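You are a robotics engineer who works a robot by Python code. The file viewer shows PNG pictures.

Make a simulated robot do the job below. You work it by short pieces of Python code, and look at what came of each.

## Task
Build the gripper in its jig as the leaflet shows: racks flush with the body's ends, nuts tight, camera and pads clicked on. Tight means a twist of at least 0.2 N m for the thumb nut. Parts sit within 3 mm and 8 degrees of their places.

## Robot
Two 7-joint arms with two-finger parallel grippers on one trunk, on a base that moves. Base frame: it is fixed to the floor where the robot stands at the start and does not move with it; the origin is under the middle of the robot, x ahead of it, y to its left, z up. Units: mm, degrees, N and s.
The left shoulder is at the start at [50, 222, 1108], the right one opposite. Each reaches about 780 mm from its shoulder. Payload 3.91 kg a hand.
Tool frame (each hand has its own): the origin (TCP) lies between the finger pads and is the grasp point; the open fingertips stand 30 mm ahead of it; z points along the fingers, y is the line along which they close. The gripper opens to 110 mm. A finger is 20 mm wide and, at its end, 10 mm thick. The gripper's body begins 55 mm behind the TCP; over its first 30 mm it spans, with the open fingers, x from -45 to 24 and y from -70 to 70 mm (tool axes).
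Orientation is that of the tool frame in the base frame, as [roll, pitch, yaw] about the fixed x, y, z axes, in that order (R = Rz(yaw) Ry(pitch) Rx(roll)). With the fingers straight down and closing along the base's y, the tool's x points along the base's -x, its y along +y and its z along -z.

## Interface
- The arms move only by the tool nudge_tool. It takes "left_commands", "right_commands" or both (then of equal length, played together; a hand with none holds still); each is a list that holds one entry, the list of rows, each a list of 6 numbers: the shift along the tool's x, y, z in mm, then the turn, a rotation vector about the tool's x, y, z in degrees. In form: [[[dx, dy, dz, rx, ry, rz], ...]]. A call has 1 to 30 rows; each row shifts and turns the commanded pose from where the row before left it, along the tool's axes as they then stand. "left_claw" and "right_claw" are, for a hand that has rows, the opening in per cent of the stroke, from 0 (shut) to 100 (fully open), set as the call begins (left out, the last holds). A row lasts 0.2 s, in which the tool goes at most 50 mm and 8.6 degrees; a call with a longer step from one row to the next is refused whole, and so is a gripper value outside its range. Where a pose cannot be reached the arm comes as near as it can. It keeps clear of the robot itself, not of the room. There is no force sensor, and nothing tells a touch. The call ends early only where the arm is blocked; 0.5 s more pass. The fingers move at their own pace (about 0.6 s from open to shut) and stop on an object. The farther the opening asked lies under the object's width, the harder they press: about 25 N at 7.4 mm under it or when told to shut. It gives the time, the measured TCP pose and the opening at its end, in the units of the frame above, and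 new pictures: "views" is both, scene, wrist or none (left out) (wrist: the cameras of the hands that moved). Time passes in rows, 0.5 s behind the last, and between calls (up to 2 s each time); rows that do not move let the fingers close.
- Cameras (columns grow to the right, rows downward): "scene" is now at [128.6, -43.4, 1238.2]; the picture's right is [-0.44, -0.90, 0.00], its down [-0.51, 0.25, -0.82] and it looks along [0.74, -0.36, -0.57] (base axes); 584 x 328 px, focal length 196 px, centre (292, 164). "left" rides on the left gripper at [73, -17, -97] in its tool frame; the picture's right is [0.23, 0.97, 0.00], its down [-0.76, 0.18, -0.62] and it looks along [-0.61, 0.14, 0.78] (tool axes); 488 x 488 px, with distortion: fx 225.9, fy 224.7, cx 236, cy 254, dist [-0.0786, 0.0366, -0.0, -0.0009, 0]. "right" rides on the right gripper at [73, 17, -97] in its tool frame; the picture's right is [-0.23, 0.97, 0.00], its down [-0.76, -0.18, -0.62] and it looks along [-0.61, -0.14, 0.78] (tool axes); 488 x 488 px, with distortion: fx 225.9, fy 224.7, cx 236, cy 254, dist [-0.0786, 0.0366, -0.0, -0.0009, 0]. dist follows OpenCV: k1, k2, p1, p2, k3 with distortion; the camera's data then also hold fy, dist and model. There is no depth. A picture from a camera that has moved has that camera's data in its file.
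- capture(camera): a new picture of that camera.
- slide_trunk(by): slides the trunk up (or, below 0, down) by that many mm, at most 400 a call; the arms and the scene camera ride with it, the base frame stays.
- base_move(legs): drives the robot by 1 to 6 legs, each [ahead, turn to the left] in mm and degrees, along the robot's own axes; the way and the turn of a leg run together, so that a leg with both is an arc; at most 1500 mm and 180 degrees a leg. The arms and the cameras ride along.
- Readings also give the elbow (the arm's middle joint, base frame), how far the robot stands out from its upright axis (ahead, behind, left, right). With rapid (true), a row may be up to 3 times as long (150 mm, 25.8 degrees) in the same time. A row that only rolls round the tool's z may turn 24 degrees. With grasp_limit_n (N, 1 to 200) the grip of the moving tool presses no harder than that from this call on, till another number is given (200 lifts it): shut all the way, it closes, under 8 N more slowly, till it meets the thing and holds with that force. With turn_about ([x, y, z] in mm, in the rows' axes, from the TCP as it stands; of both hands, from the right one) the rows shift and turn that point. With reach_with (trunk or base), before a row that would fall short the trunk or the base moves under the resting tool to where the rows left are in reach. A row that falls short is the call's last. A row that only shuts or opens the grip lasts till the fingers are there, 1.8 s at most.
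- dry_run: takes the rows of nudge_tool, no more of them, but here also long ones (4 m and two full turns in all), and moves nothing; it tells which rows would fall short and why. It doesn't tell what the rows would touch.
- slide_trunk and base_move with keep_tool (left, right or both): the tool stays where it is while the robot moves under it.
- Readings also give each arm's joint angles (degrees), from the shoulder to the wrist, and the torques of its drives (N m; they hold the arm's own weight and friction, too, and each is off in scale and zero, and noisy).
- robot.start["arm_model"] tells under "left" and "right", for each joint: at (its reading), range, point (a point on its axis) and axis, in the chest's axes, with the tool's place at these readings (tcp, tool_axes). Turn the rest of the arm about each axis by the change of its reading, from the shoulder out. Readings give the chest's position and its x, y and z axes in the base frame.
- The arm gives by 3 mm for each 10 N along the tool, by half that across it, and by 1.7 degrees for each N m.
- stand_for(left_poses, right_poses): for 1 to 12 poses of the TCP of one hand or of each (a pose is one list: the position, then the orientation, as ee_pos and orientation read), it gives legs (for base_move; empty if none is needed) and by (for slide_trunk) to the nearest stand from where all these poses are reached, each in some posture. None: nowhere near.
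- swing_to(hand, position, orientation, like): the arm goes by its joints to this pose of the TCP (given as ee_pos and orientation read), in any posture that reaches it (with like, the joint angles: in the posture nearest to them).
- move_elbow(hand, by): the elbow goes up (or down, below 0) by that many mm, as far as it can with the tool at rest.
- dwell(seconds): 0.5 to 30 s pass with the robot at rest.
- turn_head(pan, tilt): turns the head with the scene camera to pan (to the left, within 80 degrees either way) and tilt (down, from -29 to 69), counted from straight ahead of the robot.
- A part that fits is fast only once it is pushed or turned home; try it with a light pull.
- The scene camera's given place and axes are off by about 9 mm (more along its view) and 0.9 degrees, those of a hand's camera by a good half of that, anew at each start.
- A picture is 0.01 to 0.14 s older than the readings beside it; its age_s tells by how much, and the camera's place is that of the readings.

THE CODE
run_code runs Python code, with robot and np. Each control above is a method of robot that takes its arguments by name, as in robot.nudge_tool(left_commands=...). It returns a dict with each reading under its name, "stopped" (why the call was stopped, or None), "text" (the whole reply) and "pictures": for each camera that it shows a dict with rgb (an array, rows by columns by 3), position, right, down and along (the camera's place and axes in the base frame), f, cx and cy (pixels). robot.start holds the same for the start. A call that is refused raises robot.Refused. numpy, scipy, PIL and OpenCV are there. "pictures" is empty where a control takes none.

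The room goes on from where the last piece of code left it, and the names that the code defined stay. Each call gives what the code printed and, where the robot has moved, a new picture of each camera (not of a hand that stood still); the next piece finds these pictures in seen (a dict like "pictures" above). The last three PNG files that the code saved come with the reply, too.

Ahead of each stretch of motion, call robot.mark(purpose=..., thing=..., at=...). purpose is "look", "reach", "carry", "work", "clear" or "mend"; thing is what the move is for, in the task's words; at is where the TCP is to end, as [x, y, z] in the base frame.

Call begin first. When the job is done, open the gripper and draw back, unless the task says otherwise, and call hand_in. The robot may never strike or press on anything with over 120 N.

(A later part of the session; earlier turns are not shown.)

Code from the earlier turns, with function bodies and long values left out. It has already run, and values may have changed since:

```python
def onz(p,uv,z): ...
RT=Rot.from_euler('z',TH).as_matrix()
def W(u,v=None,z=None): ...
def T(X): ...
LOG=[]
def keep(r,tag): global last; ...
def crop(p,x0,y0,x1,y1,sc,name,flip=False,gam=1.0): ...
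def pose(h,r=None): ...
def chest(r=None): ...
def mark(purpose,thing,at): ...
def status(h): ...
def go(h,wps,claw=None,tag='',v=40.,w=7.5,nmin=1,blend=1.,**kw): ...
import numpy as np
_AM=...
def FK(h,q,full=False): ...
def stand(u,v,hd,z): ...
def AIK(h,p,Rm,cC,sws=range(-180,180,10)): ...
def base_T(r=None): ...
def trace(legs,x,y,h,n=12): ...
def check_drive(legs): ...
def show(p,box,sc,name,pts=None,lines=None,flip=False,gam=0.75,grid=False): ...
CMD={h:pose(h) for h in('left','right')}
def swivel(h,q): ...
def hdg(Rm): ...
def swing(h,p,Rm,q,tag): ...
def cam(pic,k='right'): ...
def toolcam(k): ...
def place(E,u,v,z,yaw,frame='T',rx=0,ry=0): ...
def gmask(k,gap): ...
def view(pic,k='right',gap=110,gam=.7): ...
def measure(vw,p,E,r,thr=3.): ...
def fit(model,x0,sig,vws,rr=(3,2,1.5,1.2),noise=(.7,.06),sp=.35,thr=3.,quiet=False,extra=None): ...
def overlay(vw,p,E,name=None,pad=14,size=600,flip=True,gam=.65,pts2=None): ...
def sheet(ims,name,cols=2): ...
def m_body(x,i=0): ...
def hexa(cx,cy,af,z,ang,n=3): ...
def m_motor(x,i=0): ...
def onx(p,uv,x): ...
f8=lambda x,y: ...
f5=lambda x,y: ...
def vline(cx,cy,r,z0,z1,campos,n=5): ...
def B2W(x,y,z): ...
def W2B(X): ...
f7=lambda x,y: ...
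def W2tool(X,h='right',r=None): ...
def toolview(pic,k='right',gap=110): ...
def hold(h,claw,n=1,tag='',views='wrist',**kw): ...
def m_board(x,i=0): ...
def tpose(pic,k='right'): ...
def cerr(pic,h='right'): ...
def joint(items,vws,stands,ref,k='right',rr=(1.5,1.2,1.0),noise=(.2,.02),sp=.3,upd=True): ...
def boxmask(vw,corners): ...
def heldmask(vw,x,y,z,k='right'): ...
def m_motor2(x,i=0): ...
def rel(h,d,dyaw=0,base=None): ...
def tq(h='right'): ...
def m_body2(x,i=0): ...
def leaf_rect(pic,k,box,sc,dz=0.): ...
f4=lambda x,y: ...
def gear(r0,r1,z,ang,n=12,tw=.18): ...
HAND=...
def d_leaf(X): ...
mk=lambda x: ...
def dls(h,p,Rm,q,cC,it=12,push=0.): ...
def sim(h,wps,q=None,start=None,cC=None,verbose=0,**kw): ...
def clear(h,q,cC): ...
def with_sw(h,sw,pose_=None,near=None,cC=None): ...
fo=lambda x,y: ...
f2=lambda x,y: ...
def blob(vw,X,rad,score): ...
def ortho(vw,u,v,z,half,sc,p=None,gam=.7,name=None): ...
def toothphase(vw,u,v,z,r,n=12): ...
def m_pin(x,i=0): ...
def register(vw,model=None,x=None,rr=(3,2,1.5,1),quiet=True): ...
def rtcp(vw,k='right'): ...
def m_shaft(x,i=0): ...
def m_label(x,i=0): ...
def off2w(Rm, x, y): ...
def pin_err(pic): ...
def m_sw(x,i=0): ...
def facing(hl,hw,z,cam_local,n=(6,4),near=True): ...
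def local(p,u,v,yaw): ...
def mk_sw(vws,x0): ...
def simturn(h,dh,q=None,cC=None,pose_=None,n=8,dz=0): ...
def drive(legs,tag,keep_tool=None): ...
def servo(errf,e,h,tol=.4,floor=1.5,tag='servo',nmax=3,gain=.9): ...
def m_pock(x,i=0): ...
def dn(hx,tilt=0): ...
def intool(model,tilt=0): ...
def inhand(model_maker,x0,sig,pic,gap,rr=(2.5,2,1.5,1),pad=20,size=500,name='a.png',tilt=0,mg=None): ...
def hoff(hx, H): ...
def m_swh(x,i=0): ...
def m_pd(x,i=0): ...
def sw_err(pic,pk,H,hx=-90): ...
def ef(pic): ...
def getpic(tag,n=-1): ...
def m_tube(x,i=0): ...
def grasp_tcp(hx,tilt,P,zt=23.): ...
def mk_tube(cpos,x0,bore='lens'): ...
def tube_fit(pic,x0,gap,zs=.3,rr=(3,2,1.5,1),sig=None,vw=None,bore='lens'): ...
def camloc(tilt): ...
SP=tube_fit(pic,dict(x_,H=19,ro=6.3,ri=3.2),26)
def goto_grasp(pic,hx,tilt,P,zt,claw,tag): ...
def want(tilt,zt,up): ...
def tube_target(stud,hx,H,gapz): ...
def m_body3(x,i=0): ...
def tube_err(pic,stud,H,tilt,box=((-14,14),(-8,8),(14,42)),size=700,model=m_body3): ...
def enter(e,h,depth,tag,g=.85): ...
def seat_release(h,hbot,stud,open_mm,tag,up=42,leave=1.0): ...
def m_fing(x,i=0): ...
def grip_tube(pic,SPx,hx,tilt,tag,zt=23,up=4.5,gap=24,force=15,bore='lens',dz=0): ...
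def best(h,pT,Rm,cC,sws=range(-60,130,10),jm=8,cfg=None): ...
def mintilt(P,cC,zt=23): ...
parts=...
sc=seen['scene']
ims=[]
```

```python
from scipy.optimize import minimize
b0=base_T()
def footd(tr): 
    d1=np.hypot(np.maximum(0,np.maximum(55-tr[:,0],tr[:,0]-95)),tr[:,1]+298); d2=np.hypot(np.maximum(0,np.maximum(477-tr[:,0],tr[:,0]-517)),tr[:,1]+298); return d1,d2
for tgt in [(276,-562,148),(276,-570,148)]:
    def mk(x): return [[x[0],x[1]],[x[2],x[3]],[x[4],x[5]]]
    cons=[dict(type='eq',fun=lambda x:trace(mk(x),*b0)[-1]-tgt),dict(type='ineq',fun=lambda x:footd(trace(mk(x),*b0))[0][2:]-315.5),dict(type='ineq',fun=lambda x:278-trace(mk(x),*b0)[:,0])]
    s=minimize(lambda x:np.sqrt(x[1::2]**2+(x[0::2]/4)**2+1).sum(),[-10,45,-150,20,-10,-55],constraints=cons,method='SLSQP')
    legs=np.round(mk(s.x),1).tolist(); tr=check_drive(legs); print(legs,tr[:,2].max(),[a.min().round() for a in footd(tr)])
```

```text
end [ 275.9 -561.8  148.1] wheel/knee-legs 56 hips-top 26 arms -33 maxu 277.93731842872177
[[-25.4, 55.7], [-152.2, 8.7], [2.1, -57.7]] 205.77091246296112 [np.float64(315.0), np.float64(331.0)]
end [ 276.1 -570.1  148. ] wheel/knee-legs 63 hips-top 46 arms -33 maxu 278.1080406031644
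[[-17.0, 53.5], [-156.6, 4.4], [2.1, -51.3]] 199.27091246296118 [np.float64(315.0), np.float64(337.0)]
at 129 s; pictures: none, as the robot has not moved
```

```python
def simdrive(h,legs,q,pose_,z=None,b0=None,verbose=6):
    tr=trace(legs,*(b0 or base_T())); z=z or chest()[0][2]; mn=1e9; me=0
    for i,(x,y,hd) in enumerate(tr):
        cC=stand(x,y,hd,z); q,e=dls(h,*pose_,q,cC,8,push=1.); a,b,E=clear(h,q,cC); mn=min(mn,a); me=max(me,e)
        if verbose and i%verbose==0: print('  ',np.round([x,y,hd]).tolist(),q.round().astype(int).tolist(),'sw',round(swivel(h,q)),'el',E.round().astype(int).tolist(),'cl',round(a))
    print(' drive: clear',round(mn),'err',round(me,1)); return q,cC
legs=[[-20,54],[-155,6],[0,-53]]
tr=check_drive(legs); print([a.min().round() for a in footd(tr)])
P1_=(W(165,20,1075),dn(-135,0))
wp=[rel('right',[0,0,45]),P1_]
q1=sim('right',wp,verbose=3)
q2,cC2=simdrive('right',legs,q1,P1_)
wp2=[(W(270,60,1180),dn(-125,0)),(W(400,110,1185),dn(-115,0)),(W(478,135,1130),dn(-110,0)),(W(480,137,915),dn(-110,0)),(W(480,137,886),dn(-110,0))]
q3=sim('right',wp2,q=q2,start=P1_,cC=cC2,verbose=3)
```

```text
end [ 278.3 -568.   148.4] wheel/knee-legs 60 hips-top 39 arms -32 maxu 278.3119980550869
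[np.float64(315.0), np.float64(335.0)]
   [103, -3, 927] [44, 84, -68, 77, 130, -63, 86] sw 74 el [363, -153, 1200] cl 25 70 e 0.0
   [111, 0, 976] [49, 88, -65, 82, 123, -69, 93] sw 79 el [376, -159, 1219] cl 43 94 e 0.0
   [130, 7, 1011] [53, 90, -61, 87, 110, -78, 98] sw 84 el [382, -163, 1228] cl 59 107 e 0.0
   [149, 14, 1046] [57, 91, -57, 90, 99, -88, 100] sw 90 el [385, -165, 1233] cl 68 117 e 0.0
   [165, 20, 1075] [60, 91, -54, 93, 91, -96, 99] sw 94 el [385, -165, 1235] cl 73 125 e 0.0
 sim: arm 25 hand 70 err 0.0 jm 19 elbow_u 385 sw 94 q [60, 91, -54, 93, 91, -96, 99]
   [112.0, -613.0, 141.0] [60, 91, -54, 93, 91, -96, 99] sw 94 el [385, -165, 1235] cl 72
   [121.0, -617.0, 168.0] [62, 136, -81, 98, 108, -77, 85] sw 68 el [333, -207, 1326] cl 163
   [131.0, -617.0, 195.0] [35, 147, -128, 82, 164, -54, 39] sw 11 el [122, -207, 1421] cl 173
   [205.0, -594.0, 198.0] [29, 147, -122, 91, 164, -50, 48] sw 9 el [151, -192, 1437] cl 174
   [278.0, -568.0, 201.0] [23, 147, -115, 98, 164, -47, 57] sw 9 el [182, -177, 1448] cl 175
   [278.0, -568.0, 175.0] [6, 144, -67, 109, 151, -44, 81] sw 19 el [283, -156, 1461] cl 171
   [278.0, -568.0, 148.0] [-26, 142, -11, 97, 144, -52, 98] sw 28 el [347, -131, 1431] cl 171
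 drive: clear 72 err 18.5
   [172, 23, 1082] [-24, 140, -11, 97, 142, -54, 98] sw 30 el [359, -130, 1429] cl 168 122 e 0.0
   [212, 38, 1122] [-13, 136, -15, 96, 138, -63, 91] sw 38 el [408, -138, 1431] cl 138 105 e 0.0
   [253, 54, 1163] [-3, 134, -20, 92, 137, -71, 82] sw 43 el [440, -151, 1433] cl 106 87 e 0.0
   [303, 73, 1181] [4, 132, -26, 88, 135, -76, 71] sw 47 el [468, -158, 1426] cl 78 54 e 0.0
   [358, 94, 1183] [10, 129, -34, 82, 132, -80, 59] sw 50 el [491, -160, 1412] cl 55 38 e 0.0
   [411, 113, 1175] [15, 126, -41, 75, 130, -81, 47] sw 52 el [507, -157, 1395] cl 39 27 e 0.0
   [458, 129, 1143] [20, 122, -49, 70, 128, -80, 37] sw 53 el [520, -150, 1373] cl 26 45 e 0.0
   [478, 135, 1095] [22, 118, -56, 68, 126, -74, 33] sw 51 el [526, -141, 1351] cl 20 45 e 0.0
   [479, 136, 1035] [23, 113, -62, 69, 126, -67, 33] sw 48 el [525, -130, 1328] cl 21 24 e 0.0
   [479, 136, 975] [23, 107, -66, 67, 125, -60, 33] sw 45 el [521, -116, 1299] cl 25 25 e 0.0
   [480, 137, 916] [22, 100, -70, 63, 126, -55, 32] sw 43 el [512, -103, 1263] cl 34 43 e 0.0
   [480, 137, 886] [21, 95, -71, 59, 126, -52, 30] sw 42 el [506, -97, 1242] cl 40 32 e 0.0
 sim: arm 20 hand 24 err 0.0 jm 7 elbow_u 526 sw 42 q [21, 95, -71, 59, 126, -52, 30]
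at 129 s; pictures: none, as the robot has not moved
```

```python
def rigid(h,legs,q,b0=None,z=None):
    tr=trace(legs,*(b0 or base_T())); z=z or chest()[0][2]; ma=mh=1e9
    for x,y,hd in tr:
        cC=stand(x,y,hd,z); a,b,E=clear(h,q,cC); ma=min(ma,a); mh=min(mh,b)
    p_,R_=FK(h,q); ps=(cC[0]+cC[1]@p_,cC[1]@R_); print(' rigid: arm',round(ma),'hand',round(mh),'end',T(ps[0]).round(),'hx',round(hdg(ps[1])),'elbow',E.round()); return ps,cC
P1_=(W(140,0,1160),dn(-135,0))
wp=[rel('right',[0,0,45]),P1_]
q1=sim('right',wp,verbose=4)
for sw in (None,60,45):
    qq=q1 if sw is None else with_sw('right',sw,P1_,q1)
    print(sw,qq.round(),clear('right',qq,chest())[2].round())
    ps2,cC2=rigid('right',legs,qq)
    wp2=[(W(300,70,1185),dn(-122,0)),(W(420,115,1185),dn(-113,0)),(W(480,137,1140),dn(-105,0)),(W(480,137,915),dn(-105,0)),(W(480,137,886),dn(-105,0))]
    q3=sim('right',wp2,q=qq,start=ps2,cC=cC2,verbose=5)
```

```text
[103, -3, 927] [44, 84, -68, 77, 130, -63, 86] sw 74 el [363, -153, 1199] cl 25 70 e 0.0
   [110, -2, 1002] [51, 89, -63, 85, 119, -73, 97] sw 82 el [380, -162, 1225] cl 53 112 e 0.0
   [124, -1, 1076] [60, 90, -54, 91, 104, -91, 105] sw 94 el [381, -162, 1232] cl 69 148 e 0.0
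   [138, 0, 1151] [70, 84, -47, 93, 91, -112, 106] sw 108 el [361, -149, 1229] cl 64 185 e 0.0
   [140, 0, 1160] [71, 84, -47, 93, 89, -115, 105] sw 109 el [357, -147, 1229] cl 64 188 e 0.0
 sim: arm 25 hand 70 err 0.0 jm 0 elbow_u 383 sw 109 q [71, 84, -47, 93, 89, -115, 105]
None [  71.   84.  -47.   93.   89. -115.  105.] [ 357. -147. 1229.]
 rigid: arm 61 hand 106 end [ 231.   44. 1160.] hx -128 elbow [ 464.  -76. 1229.]
   [240, 47, 1163] [72, 85, -48, 93, 90, -115, 103] sw 109 el [469, -78, 1231] cl 77 100 e 0.0
   [330, 81, 1185] [40, 102, -23, 85, 98, -108, 79] sw 97 el [522, -113, 1283] cl 24 40 e 0.0
   [421, 115, 1179] [44, 110, -38, 74, 102, -101, 53] sw 88 el [545, -138, 1308] cl 1 33 e 0.0
   [479, 137, 1115] [50, 111, -57, 67, 104, -90, 34] sw 79 el [553, -142, 1297] cl -7 46 e 0.0
   [480, 137, 1016] [52, 107, -75, 68, 109, -74, 33] sw 66 el [549, -133, 1279] cl -3 35 e 0.0
   [480, 137, 916] [50, 99, -90, 62, 117, -59, 29] sw 52 el [525, -110, 1248] cl 21 42 e 0.0
   [480, 137, 886] [49, 95, -94, 59, 121, -55, 27] sw 47 el [514, -102, 1234] cl 32 31 e 0.0
 sim: arm -8 hand 31 err 1.4 jm 0 elbow_u 554 sw 47 q [49, 95, -94, 59, 121, -55, 27]
60 [ -2. 122.  -7.  93. 122. -80.  95.] [ 350. -195. 1388.]
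 rigid: arm 83 hand 106 end [ 231.   43. 1160.] hx -128 elbow [ 463. -124. 1388.]
   [240, 47, 1163] [0, 122, -8, 93, 122, -81, 94] sw 61 el [469, -126, 1386] cl 77 100 e 0.0
   [330, 81, 1185] [18, 120, -24, 85, 119, -89, 72] sw 68 el [512, -143, 1371] cl 34 40 e 0.0
   [421, 115, 1179] [28, 119, -38, 74, 116, -91, 49] sw 69 el [533, -150, 1356] cl 13 33 e 0.0
   [479, 137, 1115] [35, 114, -54, 67, 115, -84, 31] sw 66 el [543, -144, 1327] cl 3 46 e 0.0
   [480, 137, 1016] [38, 109, -69, 68, 116, -69, 31] sw 57 el [539, -130, 1298] cl 7 35 e 0.0
   [480, 137, 916] [36, 99, -80, 62, 121, -57, 28] sw 48 el [519, -107, 1255] cl 27 42 e 0.0
   [480, 137, 886] [35, 95, -83, 59, 123, -54, 26] sw 45 el [510, -100, 1238] cl 36 31 e 0.0
 sim: arm 3 hand 31 err 0.0 jm 24 elbow_u 543 sw 45 q [35, 95, -83, 59, 123, -54, 26]
45 [ -5. 133. -15.  93. 134. -72.  88.] [ 320. -212. 1428.]
 rigid: arm 110 hand 106 end [ 231.   43. 1160.] hx -128 elbow [ 436. -144. 1428.]
   [240, 47, 1163] [-4, 133, -16, 93, 134, -72, 87] sw 46 el [442, -146, 1427] cl 104 100 e 0.0
   [330, 81, 1185] [10, 129, -29, 85, 130, -80, 67] sw 53 el [489, -157, 1410] cl 57 40 e 0.0
   [421, 115, 1179] [19, 124, -40, 74, 126, -84, 45] sw 57 el [516, -156, 1385] cl 30 33 e 0.0
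   [479, 137, 1115] [26, 118, -53, 67, 123, -79, 29] sw 56 el [531, -144, 1348] cl 15 46 e 0.0
   [480, 137, 1016] [27, 110, -65, 68, 123, -66, 29] sw 51 el [529, -127, 1312] cl 17 35 e 0.0
   [480, 137, 916] [26, 99, -73, 62, 124, -55, 27] sw 45 el [515, -104, 1261] cl 31 42 e 0.0
   [480, 137, 886] [26, 95, -75, 59, 125, -53, 26] sw 43 el [508, -98, 1241] cl 38 31 e 0.0
 sim: arm 14 hand 31 err 0.0 jm 14 elbow_u 532 sw 43 q [26, 95, -75, 59, 125, -53, 26]
at 129 s; pictures: none, as the robot has not moved
```

```python
legs=[[-20,54],[-155,6],[0,-48]]
P1_=(W(150,5,1085),dn(-135,0))
wp=[rel('right',[0,0,48]),P1_]
q1=sim('right',wp)
for sw in (35,):
    qq=with_sw('right',sw,P1_,q1)
    print(sw,qq.round(),clear('right',qq,chest())[2].round())
    ps2,cC2=rigid('right',legs,qq)
    wp2=[(W(290,70,1190),dn(-118,0)),(W(420,115,1190),dn(-110,0)),(W(480,137,1140),dn(-105,0)),(W(480,137,915),dn(-105,0)),(W(480,137,886),dn(-105,0))]
    q3=sim('right',wp2,q=qq,start=ps2,cC=cC2,verbose=5)
mark('clear','spacer',P1_[0])
r=go('right',wp,tag='sp2_up',blend=.6)
print(swivel('right',np.array(last['right_joint angles'])))
```

```text
sim: arm 25 hand 70 err 0.0 jm 17 elbow_u 384 sw 96 q [61, 90, -53, 96, 91, -98, 103]
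35 [-14. 134. -21.  96. 137. -57.  85.] [ 299. -195. 1421.]
 rigid: arm 157 hand 107 end [ 187.   44. 1085.] hx -123 elbow [ 374. -120. 1421.]
   [193, 46, 1092] [-12, 134, -23, 96, 137, -58, 84] sw 36 el [380, -123, 1423] cl 154 104 e 0.0
   [261, 63, 1160] [5, 135, -33, 93, 138, -70, 70] sw 41 el [431, -154, 1436] cl 115 78 e 0.0
   [342, 88, 1190] [16, 134, -43, 85, 135, -78, 54] sw 47 el [470, -167, 1426] cl 76 42 e 0.0
   [430, 119, 1179] [24, 130, -55, 73, 132, -81, 35] sw 50 el [496, -161, 1398] cl 50 37 e 0.0
   [480, 137, 1110] [30, 123, -67, 67, 129, -75, 24] sw 49 el [509, -144, 1360] cl 37 46 e 0.0
   [480, 137, 1012] [33, 115, -79, 68, 129, -63, 24] sw 44 el [508, -123, 1324] cl 38 36 e 0.0
   [480, 137, 915] [35, 104, -91, 63, 134, -52, 21] sw 36 el [491, -97, 1273] cl 54 42 e 0.0
   [480, 137, 886] [35, 99, -94, 59, 137, -49, 19] sw 33 el [483, -90, 1254] cl 54 31 e 0.0
 sim: arm 36 hand 31 err 0.0 jm 11 elbow_u 510 sw 33 q [35, 99, -94, 59, 137, -49, 19]
right t=131.3 T=[ 149.1    4.5 1084.6] err=[-0.9 -0.5 -0.4] rot=[ 0.4 -0.1  0. ] gap=17.6 elbow=[ 383.  -164.8 1233.6] q=[60, 89, -51, 97, 90, -98, 104] stop=None
95.89629486803955
at 131 s; pictures: scene, right
```

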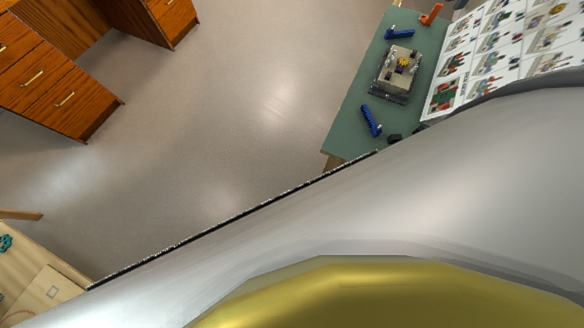

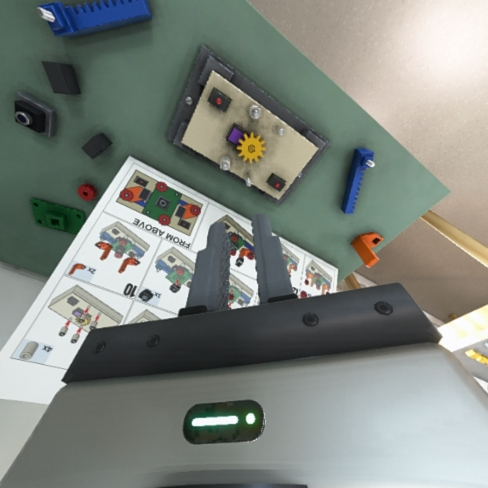

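```python
mark('reach','spacer',W(480,137,886))
r=keep(robot.move_elbow(hand='right',by=175),'elbow_up2'); status('right')
q=np.array(last['right_joint angles']); print(swivel('right',q),last['chest position'])
ps2,cC2=rigid('right',legs,q)
wp2=[(W(290,70,1190),dn(-118,0)),(W(420,115,1190),dn(-110,0)),(W(480,137,1140),dn(-105,0)),(W(480,137,915),dn(-105,0)),(W(480,137,886),dn(-105,0))]
q3=sim('right',wp2,q=q,start=ps2,cC=cC2)
tr=check_drive(legs)
```

```text
right t=131.8 T=[ 149.2    4.5 1084.3] err=[-0.8 -0.5 -0.7] rot=[ 0.2 -0.1 -0.2] gap=17.6 elbow=[ 383.  -164.8 1233.6] q=[59, 90, -51, 97, 90, -98, 104] stop=None
95.79069089855851 [348.8, -849.8, 1231.4]
 rigid: arm 65 hand 107 end [ 186.   43. 1084.] hx -123 elbow [ 447.  -71. 1233.]
 sim: arm 0 hand 31 err 0.0 jm 4 elbow_u 546 sw 47 q [73, 102, -119, 59, 121, -55, 25]
end [ 278.5 -568.1  153.4] wheel/knee-legs 60 hips-top 39 arms 65 maxu 278.46725236676514
at 132 s; pictures: scene
```

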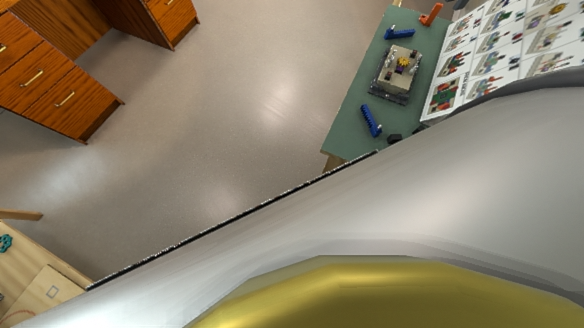

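```python
print(last['text'][:700])
for sw in range(100,20,-5):
    o=[x for x in AIK('right',*CMD['right'],chest(),[sw]) if x[1][5]<0]
    print(sw,[x[1].round().astype(int).tolist() for x in o])
```

```text
time_s: 131.8
left_ee_pos: [132.1, -509.9, 1326.8]
left_orientation: [-179.8, 0.0, -55.0]
left_finger_gap: 110.0
left_joint angles: [121.3, 3.8, -77.5, 65.8, 114.9, -114.3, 71.1]
left_joint torques: [11.86, 1.52, 4.42, -1.87, 0.01, 0.05, 0.2]
left_elbow: [-6.9, -729.4, 1389.9]
right_ee_pos: [559.3, -268.1, 1084.3]
right_orientation: [179.9, 0.2, -151.7]
right_finger_gap: 17.6
right_joint angles: [59.4, 89.5, -51.2, 96.6, 90.5, -98.2, 103.5]
right_joint torques: [5.68, 8.82, 4.7, 0.15, 0.06, -0.03, -0.04]
right_elbow: [735.4, -496.8, 1233.6]
right hand out of reach, approached as far as the arm can: row 1
trunk travel left (down, up): [-474.0, 9.0]
robot x, y, heading: [351.6, -851.8, 125.0]

100 [[14, 87, -3, 96, 88, -101, 103]]
95 [[151, 90, -144, 96, 91, -98, 103], [-28, 90, 36, 96, 91, -98, 103]]
90 [[2, 94, 2, 96, 95, -94, 103]]
85 [[3, 98, -2, 96, 98, -90, 103]]
80 [[1, 101, -4, 96, 101, -86, 102]]
75 [[0, 105, -6, 96, 104, -83, 101]]
70 [[-1, 109, -8, 96, 108, -79, 100]]
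65 [[-3, 112, -10, 96, 111, -76, 99]]
60 [[-5, 116, -12, 96, 115, -72, 97]]
55 [[-6, 119, -14, 96, 119, -69, 95]]
50 [[-8, 123, -15, 96, 123, -65, 93]]
45 [[-10, 127, -17, 96, 127, -62, 91]]
40 [[-12, 130, -19, 96, 132, -59, 88]]
35 [[-14, 133, -21, 96, 137, -57, 85]]
30 [[-16, 137, -23, 96, 142, -54, 81]]
25 [[-18, 140, -25, 96, 148, -52, 77]]
at 132 s; pictures: none, as the robot has not moved
```

```python
def simswing(h,q1,q0=None,cC=None,n=12,verbose=True):
    q0=np.array(last[h+'_joint angles'],float) if q0 is None else q0; cC=cC or chest(); ma=mh=1e9; mz=1e9
    for s in np.linspace(0,1,n+1):
        q=q0+s*(q1-q0); a,b,E=clear(h,q,cC); p_,R_=FK(h,q); p_=T(cC[0]+cC[1]@p_); ma=min(ma,a); mh=min(mh,b); mz=min(mz,p_[2])
        if verbose: print('  ',p_.round().astype(int).tolist(),((cC[1]@R_)[:,2]@RT).round(2).tolist(),'el',E.round().astype(int).tolist(),round(a),round(b))
    print(' swing: arm',round(ma),'hand',round(mh),'minz',round(mz))
P2_=(W(190,0,1185),dn(-130,0))
qq=with_sw('right',38,P2_,np.array([-10,130,-20,96,135,-60,85])); print(qq.round())
simswing('right',qq,n=8)
ps2,cC2=rigid('right',legs,qq)
wp2=[(W(420,115,1188),dn(-110,0)),(W(480,137,1140),dn(-105,0)),(W(480,137,915),dn(-105,0)),(W(480,137,886),dn(-105,0))]
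q3=sim('right',wp2,q=qq,start=ps2,cC=cC2,verbose=5)
```

```text
[  1. 140. -27.  93. 142. -71.  72.]
   [149, 4, 1084] [0.0, 0.0, -1.0] el [381, -162, 1233] 70 143
   [180, 0, 1081] [-0.01, -0.05, -1.0] el [401, -178, 1251] 90 115
   [207, -5, 1086] [-0.03, -0.09, -1.0] el [415, -194, 1276] 111 94
   [227, -7, 1098] [-0.04, -0.1, -0.99] el [420, -208, 1305] 124 82
   [239, -8, 1115] [-0.04, -0.1, -0.99] el [418, -220, 1336] 125 80
   [241, -8, 1134] [-0.04, -0.08, -1.0] el [407, -229, 1369] 136 90
   [234, -5, 1154] [-0.03, -0.06, -1.0] el [387, -236, 1401] 157 105
   [217, -3, 1172] [-0.02, -0.03, -1.0] el [360, -241, 1429] 183 127
   [190, 0, 1185] [-0.0, 0.0, -1.0] el [325, -243, 1452] 212 155
 swing: arm 70 hand 80 minz 1081
 rigid: arm 136 hand 119 end [ 227.   47. 1185.] hx -118 elbow [ 410. -162. 1452.]
   [236, 51, 1185] [3, 138, -28, 92, 140, -72, 71] sw 40 el [419, -161, 1448] cl 127 111 e 0.0
   [330, 84, 1187] [16, 134, -42, 86, 135, -77, 56] sw 47 el [468, -165, 1425] cl 78 41 e 0.0
   [422, 116, 1181] [24, 130, -53, 74, 132, -81, 37] sw 51 el [495, -162, 1400] cl 51 35 e 0.0
   [479, 137, 1115] [30, 123, -66, 67, 129, -76, 24] sw 50 el [510, -145, 1361] cl 36 46 e 0.0
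   [480, 137, 1016] [34, 115, -78, 68, 129, -63, 25] sw 44 el [509, -124, 1324] cl 37 35 e 0.0
   [480, 137, 916] [36, 104, -91, 63, 133, -52, 21] sw 36 el [492, -98, 1273] cl 54 42 e 0.0
   [480, 137, 886] [36, 99, -95, 59, 137, -49, 19] sw 33 el [483, -90, 1254] cl 54 31 e 0.0
 sim: arm 35 hand 31 err 0.0 jm 9 elbow_u 511 sw 33 q [36, 99, -95, 59, 137, -49, 19]
at 132 s; pictures: none, as the robot has not moved
```

```python
qq=with_sw('right',40,P2_,np.array([-10,130,-20,96,135,-60,85]))
r=swing('right',*P2_,qq,'swing_up')
q=np.array(last['right_joint angles']); print(swivel('right',q),last['chest position'])
ps2,cC2=rigid('right',legs,q)
tr=check_drive(legs)
```

```text
right t=134.2 T=[ 190.1   -1.2 1185.1] err=[ 0.1 -1.2  0.1] rot=[0.2 0.1 0.1] gap=17.6 elbow=[ 354.1 -227.2 1425.5] q=[5, 132, -22, 93, 132, -77, 78] stop=None
49.65706134887161 [348.8, -849.9, 1231.6]
 rigid: arm 112 hand 121 end [ 225.   47. 1185.] hx -118 elbow [ 434. -145. 1426.]
end [ 278.5 -568.2  153.4] wheel/knee-legs 60 hips-top 39 arms 112 maxu 278.4956539012355
at 134 s; pictures: scene, right
```

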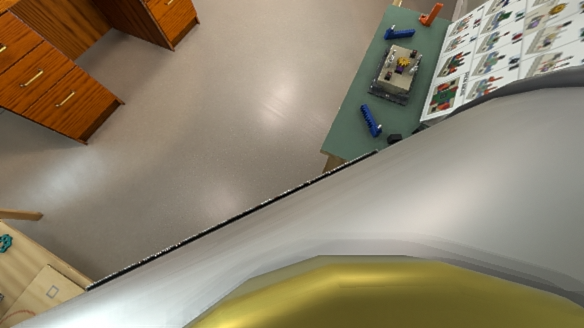

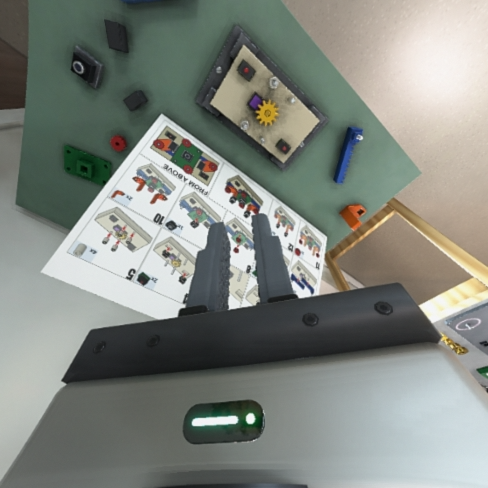

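```python
legs=[[-20,54],[-151,6],[0,-49]]
tr=check_drive(legs); print([a.min().round() for a in footd(tr)])
pic=drive(legs,'base5')
```

```text
end [ 274.7 -569.5  152.4] wheel/knee-legs 63 hips-top 41 arms 108 maxu 274.7011716425027
[np.float64(316.0), np.float64(339.0)]
stopped in leg 2: the robot was blocked (the scanner: something stands in the base's way); the commanded pose is now the measured one [ 223.1 -589.4 -160.9]
right t=141.7 T=[-255.3 -197.9 1186.1] err=[ 0.3 -0.5  0.3] rot=[-0.1 -0.2  0.1] gap=17.6 elbow=[  30.4 -182.2 1427.4] q=[6, 132, -22, 93, 132, -77, 78] stop=stopped in leg 2: the robot was blocked (the scanner: something stands in the base's way); the commanded pose is now the measured one
at 142 s; pictures: scene, right, left
```

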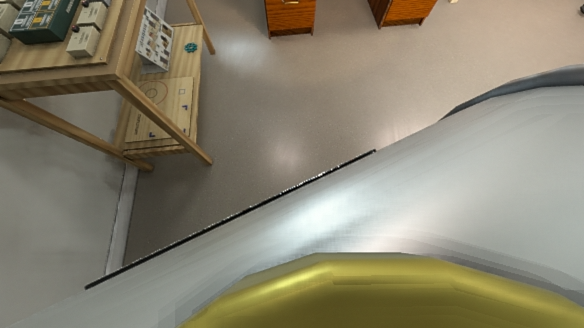

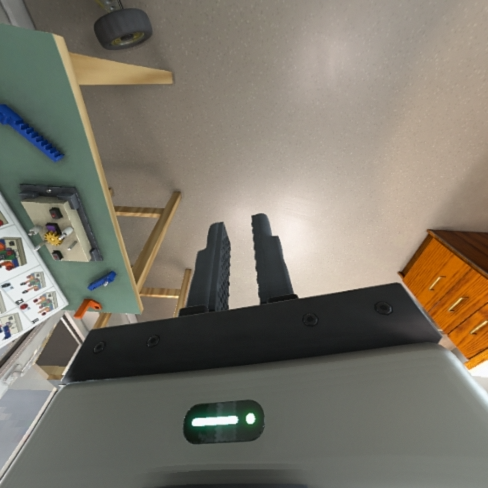

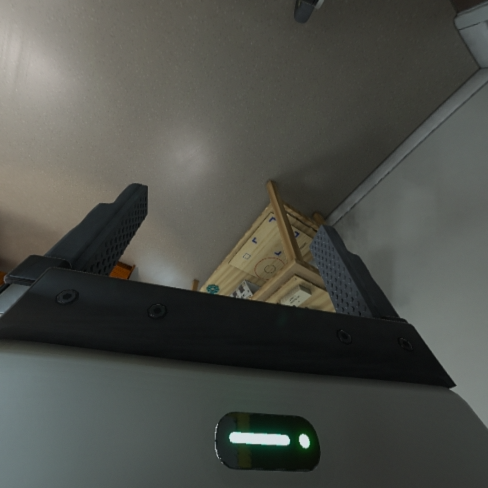

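```python
print(last['text'][:300]); print(last['stands out'])
for st in [(223,-589,130),(223,-589,140),(223,-589,150),(275,-592,135),(275,-592,145),(275,-592,155),(275,-592,170)]:
    for z in (1231,1150):
        cC=stand(*st,z); print(st,z,T(cC[0]+cC[1]@_AM['right']['pt'][1]).round(),{k:mintilt(P,cC) for k,P in parts.items()})
crop(LOG[0]['p'] if LOG[0]['cam']=='scene' else [e for e in LOG if e['cam']=='scene'][0]['p'],180,150,440,328,4,'a.png',gam=.7)
```

```text
time_s: 141.7
left_ee_pos: [57.4, -861.1, 1327.7]
left_orientation: [-179.9, 0.0, 2.7]
left_finger_gap: 110.0
left_joint angles: [121.2, 3.8, -77.4, 65.8, 114.8, -114.3, 71.1]
left_joint torques: [11.93, 2.01, 4.44, -1.98, 0.0, 0.04, 0.17]
left_elbow: [171.6, -1096.0, 1384.6]
right_ee_pos: [114.0, -
[449.0, 293.0, 293.0, 572.0]
(223, -589, 130) 1231 [ 361. -408. 1231.] {'sp4': (0, 47, 70), 'sp3': (8, 29, 30), 'nut2': (0, 27, 50), 'nut3': (24, 34, 70), 'nut4': None, 'fL': (52, 28, -50), 'rL': (20, 43, 70)}
(223, -589, 130) 1150 [ 361. -408. 1150.] {'sp4': (0, 54, 120), 'sp3': (4, 27, 40), 'nut2': (0, 46, 30), 'nut3': (16, 16, 100), 'nut4': (36, 20, 70), 'fL': (40, 42, -60), 'rL': (16, 46, -40)}
(223, -589, 140) 1231 [ 328. -387. 1231.] {'sp4': (0, 53, 80), 'sp3': (8, 31, 50), 'nut2': (0, 46, 40), 'nut3': (20, 31, 50), 'nut4': None, 'fL': (36, 55, 40), 'rL': (8, 50, 70)}
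(223, -589, 140) 1150 [ 328. -387. 1150.] {'sp4': (0, 54, 60), 'sp3': (4, 27, 60), 'nut2': (0, 46, 20), 'nut3': (16, 29, 100), 'nut4': (32, 18, 120), 'fL': (32, 60, -40), 'rL': (4, 51, 70)}
(223, -589, 150) 1231 [ 291. -372. 1231.] {'sp4': (0, 45, 70), 'sp3': (8, 32, 50), 'nut2': (0, 46, 50), 'nut3': (20, 22, 50), 'nut4': None, 'fL': (28, 65, 60), 'rL': (4, 51, 70)}
(223, -589, 150) 1150 [ 291. -372. 1150.] {'sp4': (0, 43, 80), 'sp3': (4, 21, 80), 'nut2': (0, 46, 40), 'nut3': (20, 33, 120), 'nut4': (36, 20, 110), 'fL': (24, 69, -60), 'rL': (0, 51, 70)}
(275, -592, 135) 1231 [ 397. -400. 1231.] {'sp4': (0, 53, 40), 'sp3': (4, 26, -50), 'nut2': (4, 46, 20), 'nut3': (20, 38, 70), 'nut4': None, 'fL': (56, 21, -50), 'rL': (20, 43, 70)}
(275, -592, 135) 1150 [ 397. -400. 1150.] {'sp4': (0, 54, 20), 'sp3': (0, 24, 50), 'nut2': (0, 46, 20), 'nut3': (12, 43, 90), 'nut4': (28, 16, 100), 'fL': (44, 42, -50), 'rL': (16, 46, -40)}
(275, -592, 145) 1231 [ 361. -381. 1231.] {'sp4': (0, 48, 50), 'sp3': (4, 27, 50), 'nut2': (0, 46, 20), 'nut3': (16, 41, 70), 'nut4': (36, 20, 70), 'fL': (40, 49, -50), 'rL': (12, 48, 70)}
(275, -592, 145) 1150 [ 361. -381. 1150.] {'sp4': (0, 54, 30), 'sp3': (0, 24, 50), 'nut2': (0, 46, 20), 'nut3': (12, 43, 80), 'nut4': (28, 30, 110), 'fL': (32, 56, -60), 'rL': (8, 50, -60)}
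(275, -592, 155) 1231 [ 324. -369. 1231.] {'sp4': (0, 54, 60), 'sp3': (4, 28, 50), 'nut2': (0, 46, 30), 'nut3': (16, 38, 50), 'nut4': (36, 20, 70), 'fL': (32, 60, 40), 'rL': (4, 51, 70)}
(275, -592, 155) 1150 [ 324. -369. 1150.] {'sp4': (0, 54, 40), 'sp3': (0, 24, 50), 'nut2': (0, 46, 30), 'nut3': (12, 23, 90), 'nut4': (32, 25, 80), 'fL': (24, 65, -60), 'rL': (0, 51, 70)}
(275, -592, 170) 1231 [ 264. -364. 1231.] {'sp4': (0, 33, 60), 'sp3': (8, 22, 60), 'nut2': (0, 46, 80), 'nut3': (24, 21, 60), 'nut4': None, 'fL': (24, 69, 70), 'rL': (0, 51, 70)}
(275, -592, 170) 1150 [ 264. -364. 1150.] {'sp4': (0, 31, 40), 'sp3': (8, 24, 90), 'nut2': (0, 46, 60), 'nut3': (20, 17, 120), 'nut4': None, 'fL': (20, 73, -30), 'rL': (0, 51, 70)}
at 142 s; pictures: a.png
```

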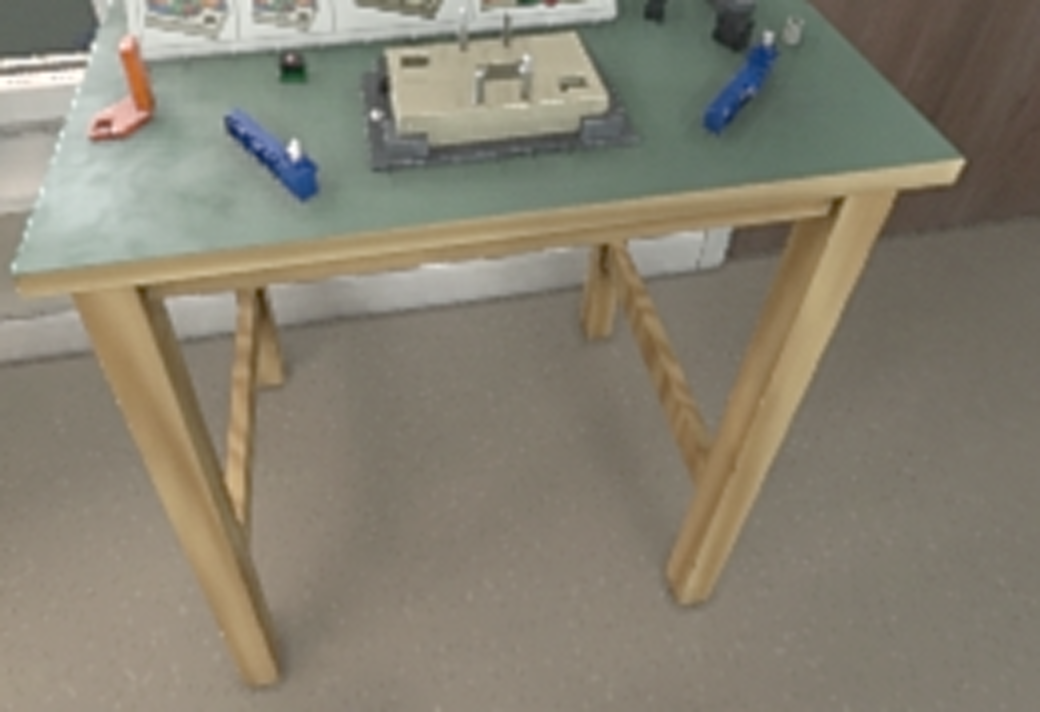

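```python
legs=[[0,-22],[-48,0],[0,-28]]
tr=check_drive(legs); rigid('right',legs,np.array(last['right_joint angles']))
pic=drive(legs,'base6')
```

```text
end [ 271.  -591.8 -210.9] wheel/knee-legs 71 hips-top 65 arms 88 maxu 271.02859458569935
 rigid: arm 88 hand 89 end [ 264.   26. 1186.] hx -122 elbow [ 458. -181. 1427.]
None [ 271.4 -592.2  150. ]
right t=145.5 T=[ 255.    26.9 1185.6] err=[ 0.3 -0.1  0.8] rot=[-0.2 -0.1  0. ] gap=17.6 elbow=[ 450.4 -175.5 1427.8] q=[6, 132, -22, 92, 132, -77, 78] stop=None
at 145 s; pictures: scene, right, left
```

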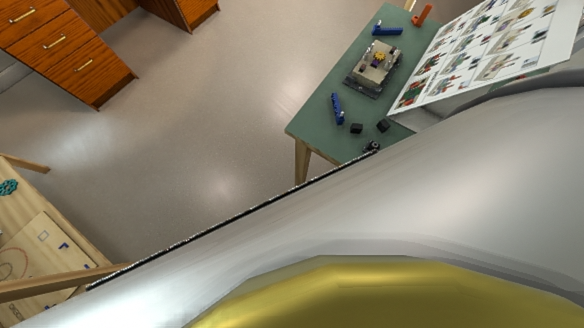

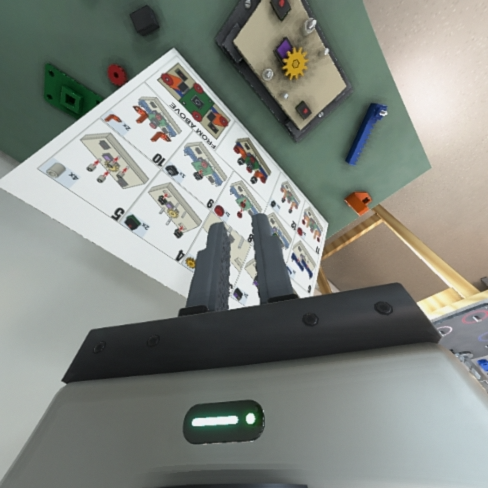

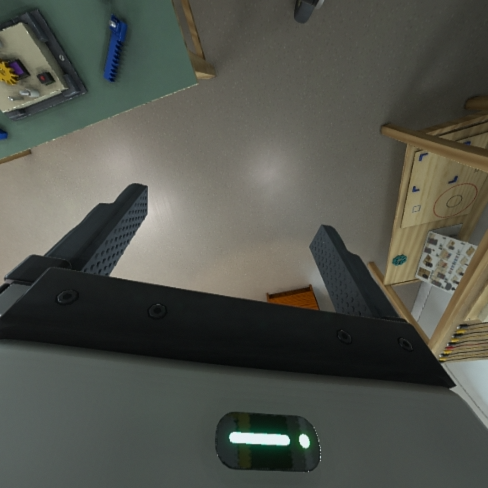

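```python
c=cam(pic)
L_=[W(229,-128,852),W(376,-128,1114),W(376,0,1114),W(376,100,1114),W(376,290,1114),W(229,290,852),W(229,100,852),W(229,-128,852)]
L_=np.array(L_); Ld=np.vstack([np.linspace(a,b,10) for a,b in zip(L_,L_[1:])])
show(c,(0,0,488,488),2,'a.png',lines=[Ld],flip=True)
wp2=[(W(420,105,1188),dn(-110,0)),(W(480,135,1140),dn(-105,0)),(W(480,137,960),dn(-105,0)),(W(480,137,886),dn(-105,0))]
q3=sim('right',wp2,verbose=4)
```

```text
[264, 31, 1185] [7, 131, -24, 92, 132, -77, 76] sw 51 el [457, -179, 1423] cl 89 88 e 0.0
   [336, 65, 1186] [15, 128, -34, 84, 128, -82, 60] sw 55 el [486, -180, 1405] cl 60 39 e 0.0
   [408, 99, 1185] [20, 124, -41, 71, 126, -86, 43] sw 58 el [499, -174, 1384] cl 47 37 e 0.0
   [466, 128, 1148] [23, 117, -48, 59, 123, -85, 27] sw 58 el [505, -157, 1351] cl 41 53 e 0.0
   [480, 136, 1076] [26, 112, -58, 58, 123, -77, 24] sw 55 el [509, -146, 1321] cl 37 45 e 0.0
   [480, 137, 996] [27, 105, -67, 58, 125, -67, 23] sw 49 el [503, -132, 1288] cl 43 32 e 0.0
   [480, 137, 916] [26, 96, -74, 51, 128, -59, 20] sw 44 el [488, -117, 1243] cl 54 42 e 0.0
   [480, 137, 886] [26, 91, -76, 47, 130, -57, 18] sw 42 el [480, -112, 1222] cl 54 31 e 0.0
 sim: arm 37 hand 31 err 0.0 jm 16 elbow_u 509 sw 42 q [26, 91, -76, 47, 130, -57, 18]
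at 145 s; pictures: a.png
```

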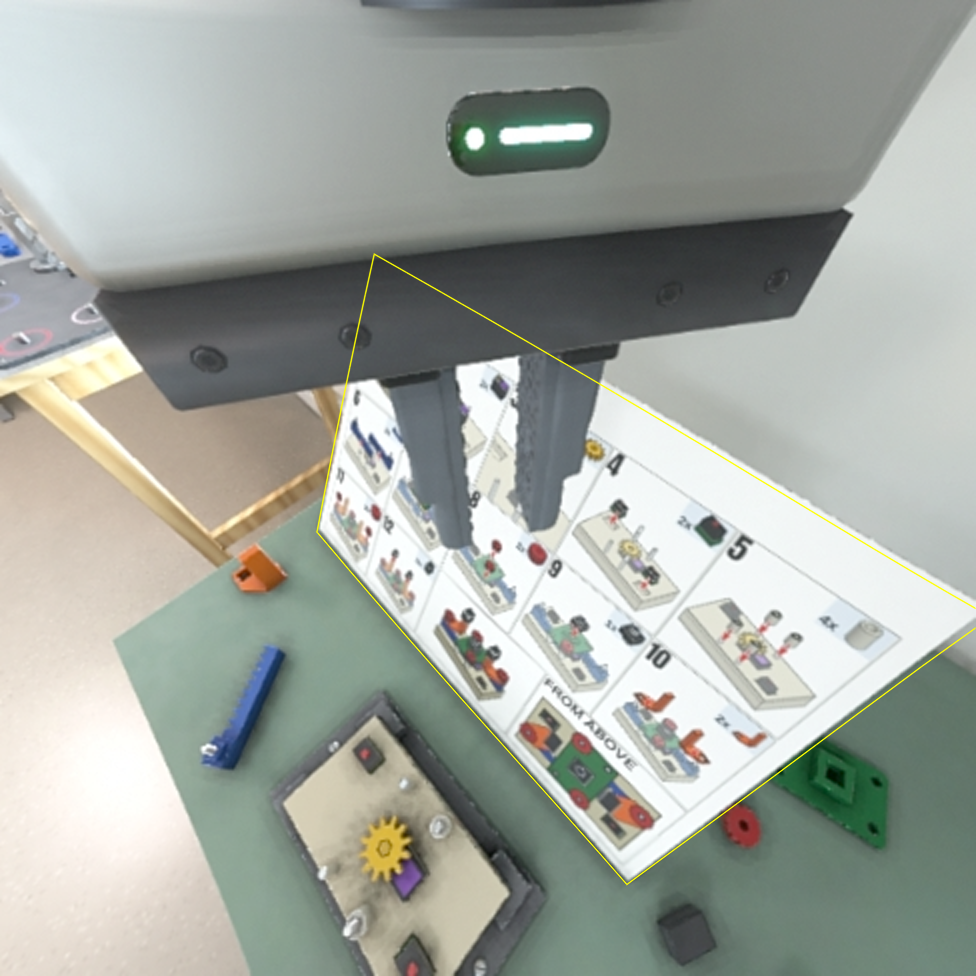

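```python
mark('reach','spacer',W(480,137,886))
wp2=[(W(420,105,1188),dn(-110,0)),(W(480,135,1140),dn(-105,0)),(W(480,137,916),dn(-105,0))]
r=go('right',wp2,claw=24/1.1,tag='sp3_pre'); pic=r['pictures']['right']; cerr(pic)
SP3=tube_fit(pic,dict(SP,u=480,v=137),24)
```

```text
right t=148.6 T=[480.6 136.9 917.1] err=[ 0.6 -0.1  1.1] rot=[-0.   0.3 -0.2] gap=23.7 elbow=[ 488.  -115.4 1245.8] q=[28, 96, -75, 52, 128, -59, 20] stop=None
  true-cmd [-1.34, 0.44, 0.57] [-0.04, 0.29, -0.17]
u=478.17(0.12) v=138.07(0.17) z=867.38(0.30) ro=5.93(0.07) ri=3.50(0.12)
  n/med [(28, 0.17)]
at 149 s; pictures: scene, right, a.png
```

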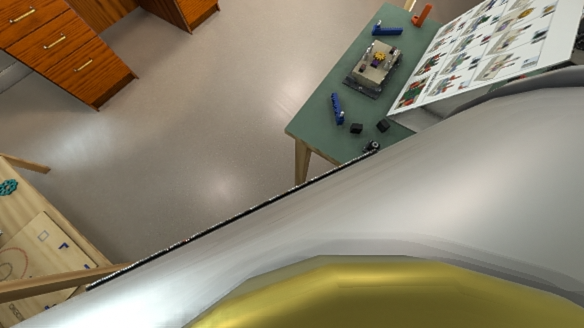

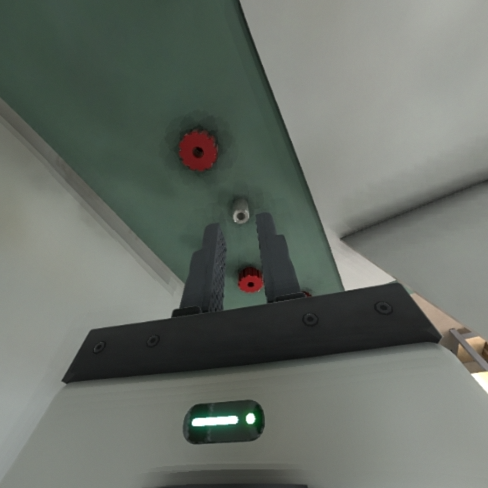

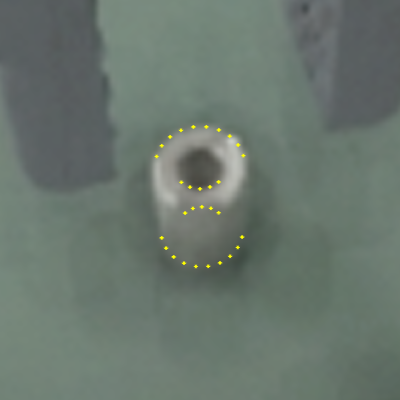

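```python
SP3=tube_fit(pic,dict(SP,u=478.2,v=138),24,bore='top'); im0=tube_fit.img
vw=view(pic,gap=24)
a=ortho(vw,482,86,863.5,22,9.09); b=ortho(vw,508.6,212,863.5,22,9.09)
sheet([im0,a[:400,:400],b[:400,:400]],'a.png',3)
show(cam(pic),(165,115,230,185),8,'b.png',flip=True,gam=.6)
```

```text
u=478.04(0.11) v=137.83(0.17) z=867.34(0.30) ro=5.93(0.07) ri=3.04(0.10)
  n/med [(31, 0.26)]
at 149 s; pictures: a.png, b.png
```

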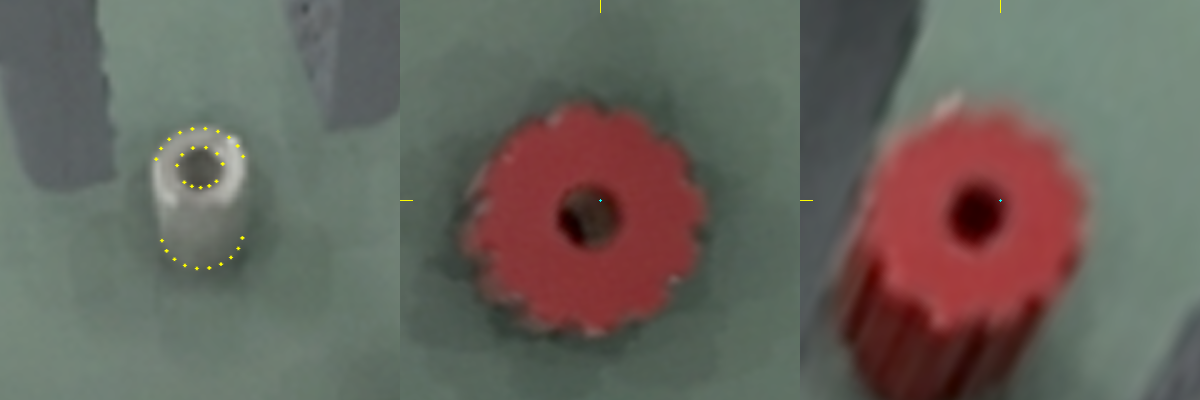

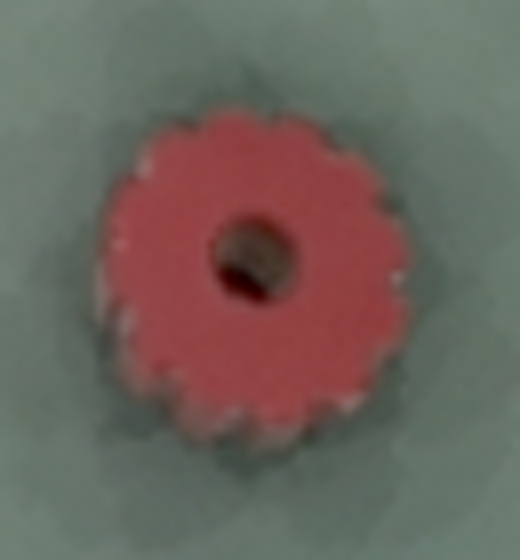

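```python
SP3.update(ro=6.1,ri=3.0,z=867.4)
HSP=grip_tube(pic,SP3,-105,0,'sp3',bore='top'); print(HSP)
cerr(getpic('sp3_grip')); print(T(tpose(getpic('sp3_grip'))[0]))
```

```text
d [ -0.6   0.4 -30.7]
right t=149.5 T=[479.5 137.1 886.8] err=[ 0.1 -0.3  1.5] rot=[ 0.1  0.3 -0.2] gap=23.7 elbow=[ 478.7 -112.2 1222.5] q=[27, 91, -77, 47, 130, -57, 19] stop=None
u=0.88(0.27) v=0.03(0.10) z=-18.93(0.42)
  n/med [(29, 0.2)] 
right t=150.6 T=[479.5 136.9 886.7] err=[ 0.1 -0.5  1.4] rot=[ 0.1  0.3 -0.2] gap=11.7 elbow=[ 478.7 -112.2 1222.5] q=[27, 91, -77, 47, 130, -57, 19] stop=None
u=0.53(0.19) v=0.47(0.14) z=-18.87(0.29)
  n/med [(17, 0.2)] 
{'u': np.float64(0.5254921174473406), 'v': np.float64(0.47296319182836155), 'z': np.float64(-18.87455574263805), 'ro': np.float64(6.1), 'ri': np.float64(3.0), 'H': np.float64(19.0)}
  true-cmd [-0.75, 1.12, 1.26] [0.07, 0.14, -0.24]
[478.6 138.5 886.6]
at 151 s; pictures: scene, right, a.png, b.png
```

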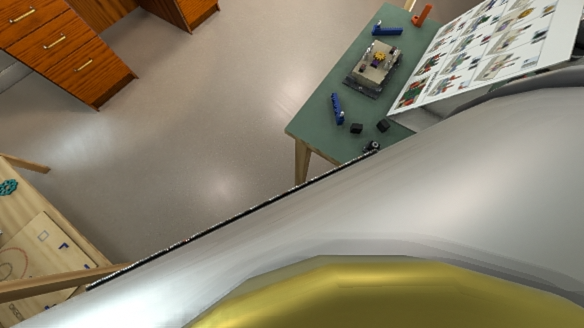

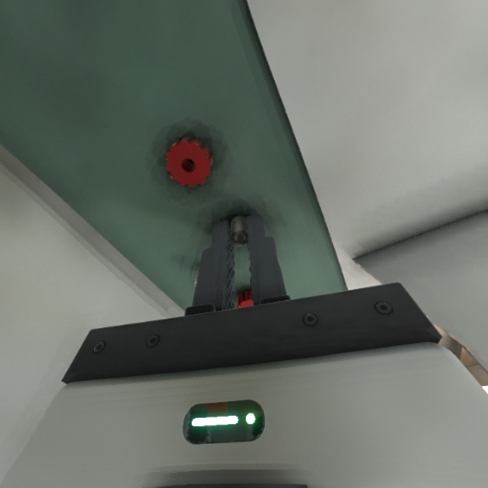

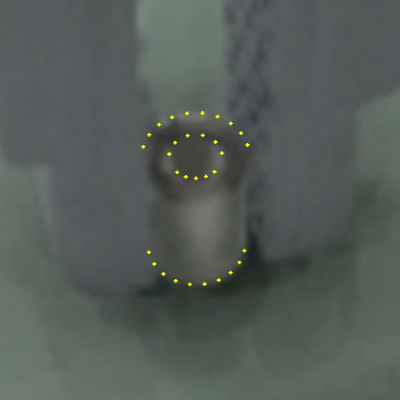

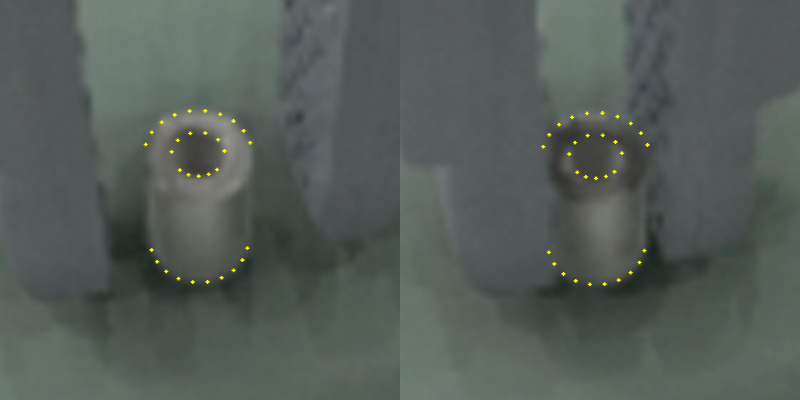

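```python
hx=-153; tgt=tube_target('BL',hx,HSP,5.0)
wp=[(W(479,137,1140),dn(-105,0)),(W(425,110,1192),dn(-110,0)),(W(320,75,1190),dn(-125,0)),(W(tgt[0]+8,tgt[1]+2,1030),dn(hx,0)),(W(*tgt),dn(hx,0))]
q=sim('right',wp,verbose=5)
```

```text
[479, 137, 895] [27, 92, -76, 48, 129, -58, 19] sw 43 el [482, -113, 1228] cl 56 33 e 0.0
   [479, 137, 995] [30, 104, -68, 57, 123, -67, 24] sw 51 el [504, -132, 1285] cl 42 31 e 0.0
   [479, 137, 1095] [28, 112, -55, 57, 120, -81, 25] sw 60 el [511, -147, 1321] cl 35 47 e 0.0
   [442, 118, 1175] [23, 119, -42, 63, 120, -89, 35] sw 63 el [506, -163, 1358] cl 40 41 e 0.0
   [354, 86, 1191] [16, 123, -32, 76, 124, -87, 62] sw 61 el [490, -168, 1385] cl 56 43 e 0.0
   [277, 62, 1145] [5, 123, -24, 87, 125, -77, 87] sw 55 el [462, -153, 1389] cl 84 61 e 0.0
   [209, 41, 1074] [-15, 122, -11, 91, 124, -65, 110] sw 49 el [415, -126, 1377] cl 131 90 e 0.0
   [163, 28, 993] [-39, 125, 0, 90, 124, -52, 123] sw 41 el [357, -102, 1352] cl 133 93 e 0.0
   [159, 27, 963] [-46, 125, 3, 89, 124, -48, 124] sw 39 el [344, -96, 1338] cl 121 82 e 0.0
 sim: arm 35 hand 31 err 0.0 jm 20 elbow_u 511 sw 39 q [-46, 125, 3, 89, 124, -48, 124]
at 151 s; pictures: none, as the robot has not moved
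```

```python
mark('carry','spacer',W(tgt[0],tgt[1],tgt[2]-41))
r=go('right',wp,tag='sp3_hover'); pic=r['pictures']['right']; cerr(pic)
e_,h_=tube_err(pic,'BL',HSP,0,box=((-12,12),(-8,8),(14,42)))
```

```text
right t=155.0 T=[160.6  25.  963.3] err=[ 1.6 -1.6  0.3] rot=[-0.1 -0.  -0.3] gap=11.7 elbow=[ 337.9  -98.2 1345.2] q=[-45, 127, 1, 89, 127, -46, 123] stop=None
  true-cmd [0.06, 1.03, 0.74] [0.05, -0.11, -0.28]
u=126.09(0.06) v=9.64(0.04) z=882.94(0.12) yaw=0.13(0.05)
  n/med [(110, 0.2)] 
err [0.58, -0.36] h 6.44 tcp-cmd [-0.6  0.3  1.4] lean [-0.11, -0.05]
at 155 s; pictures: scene, right, a.png
```

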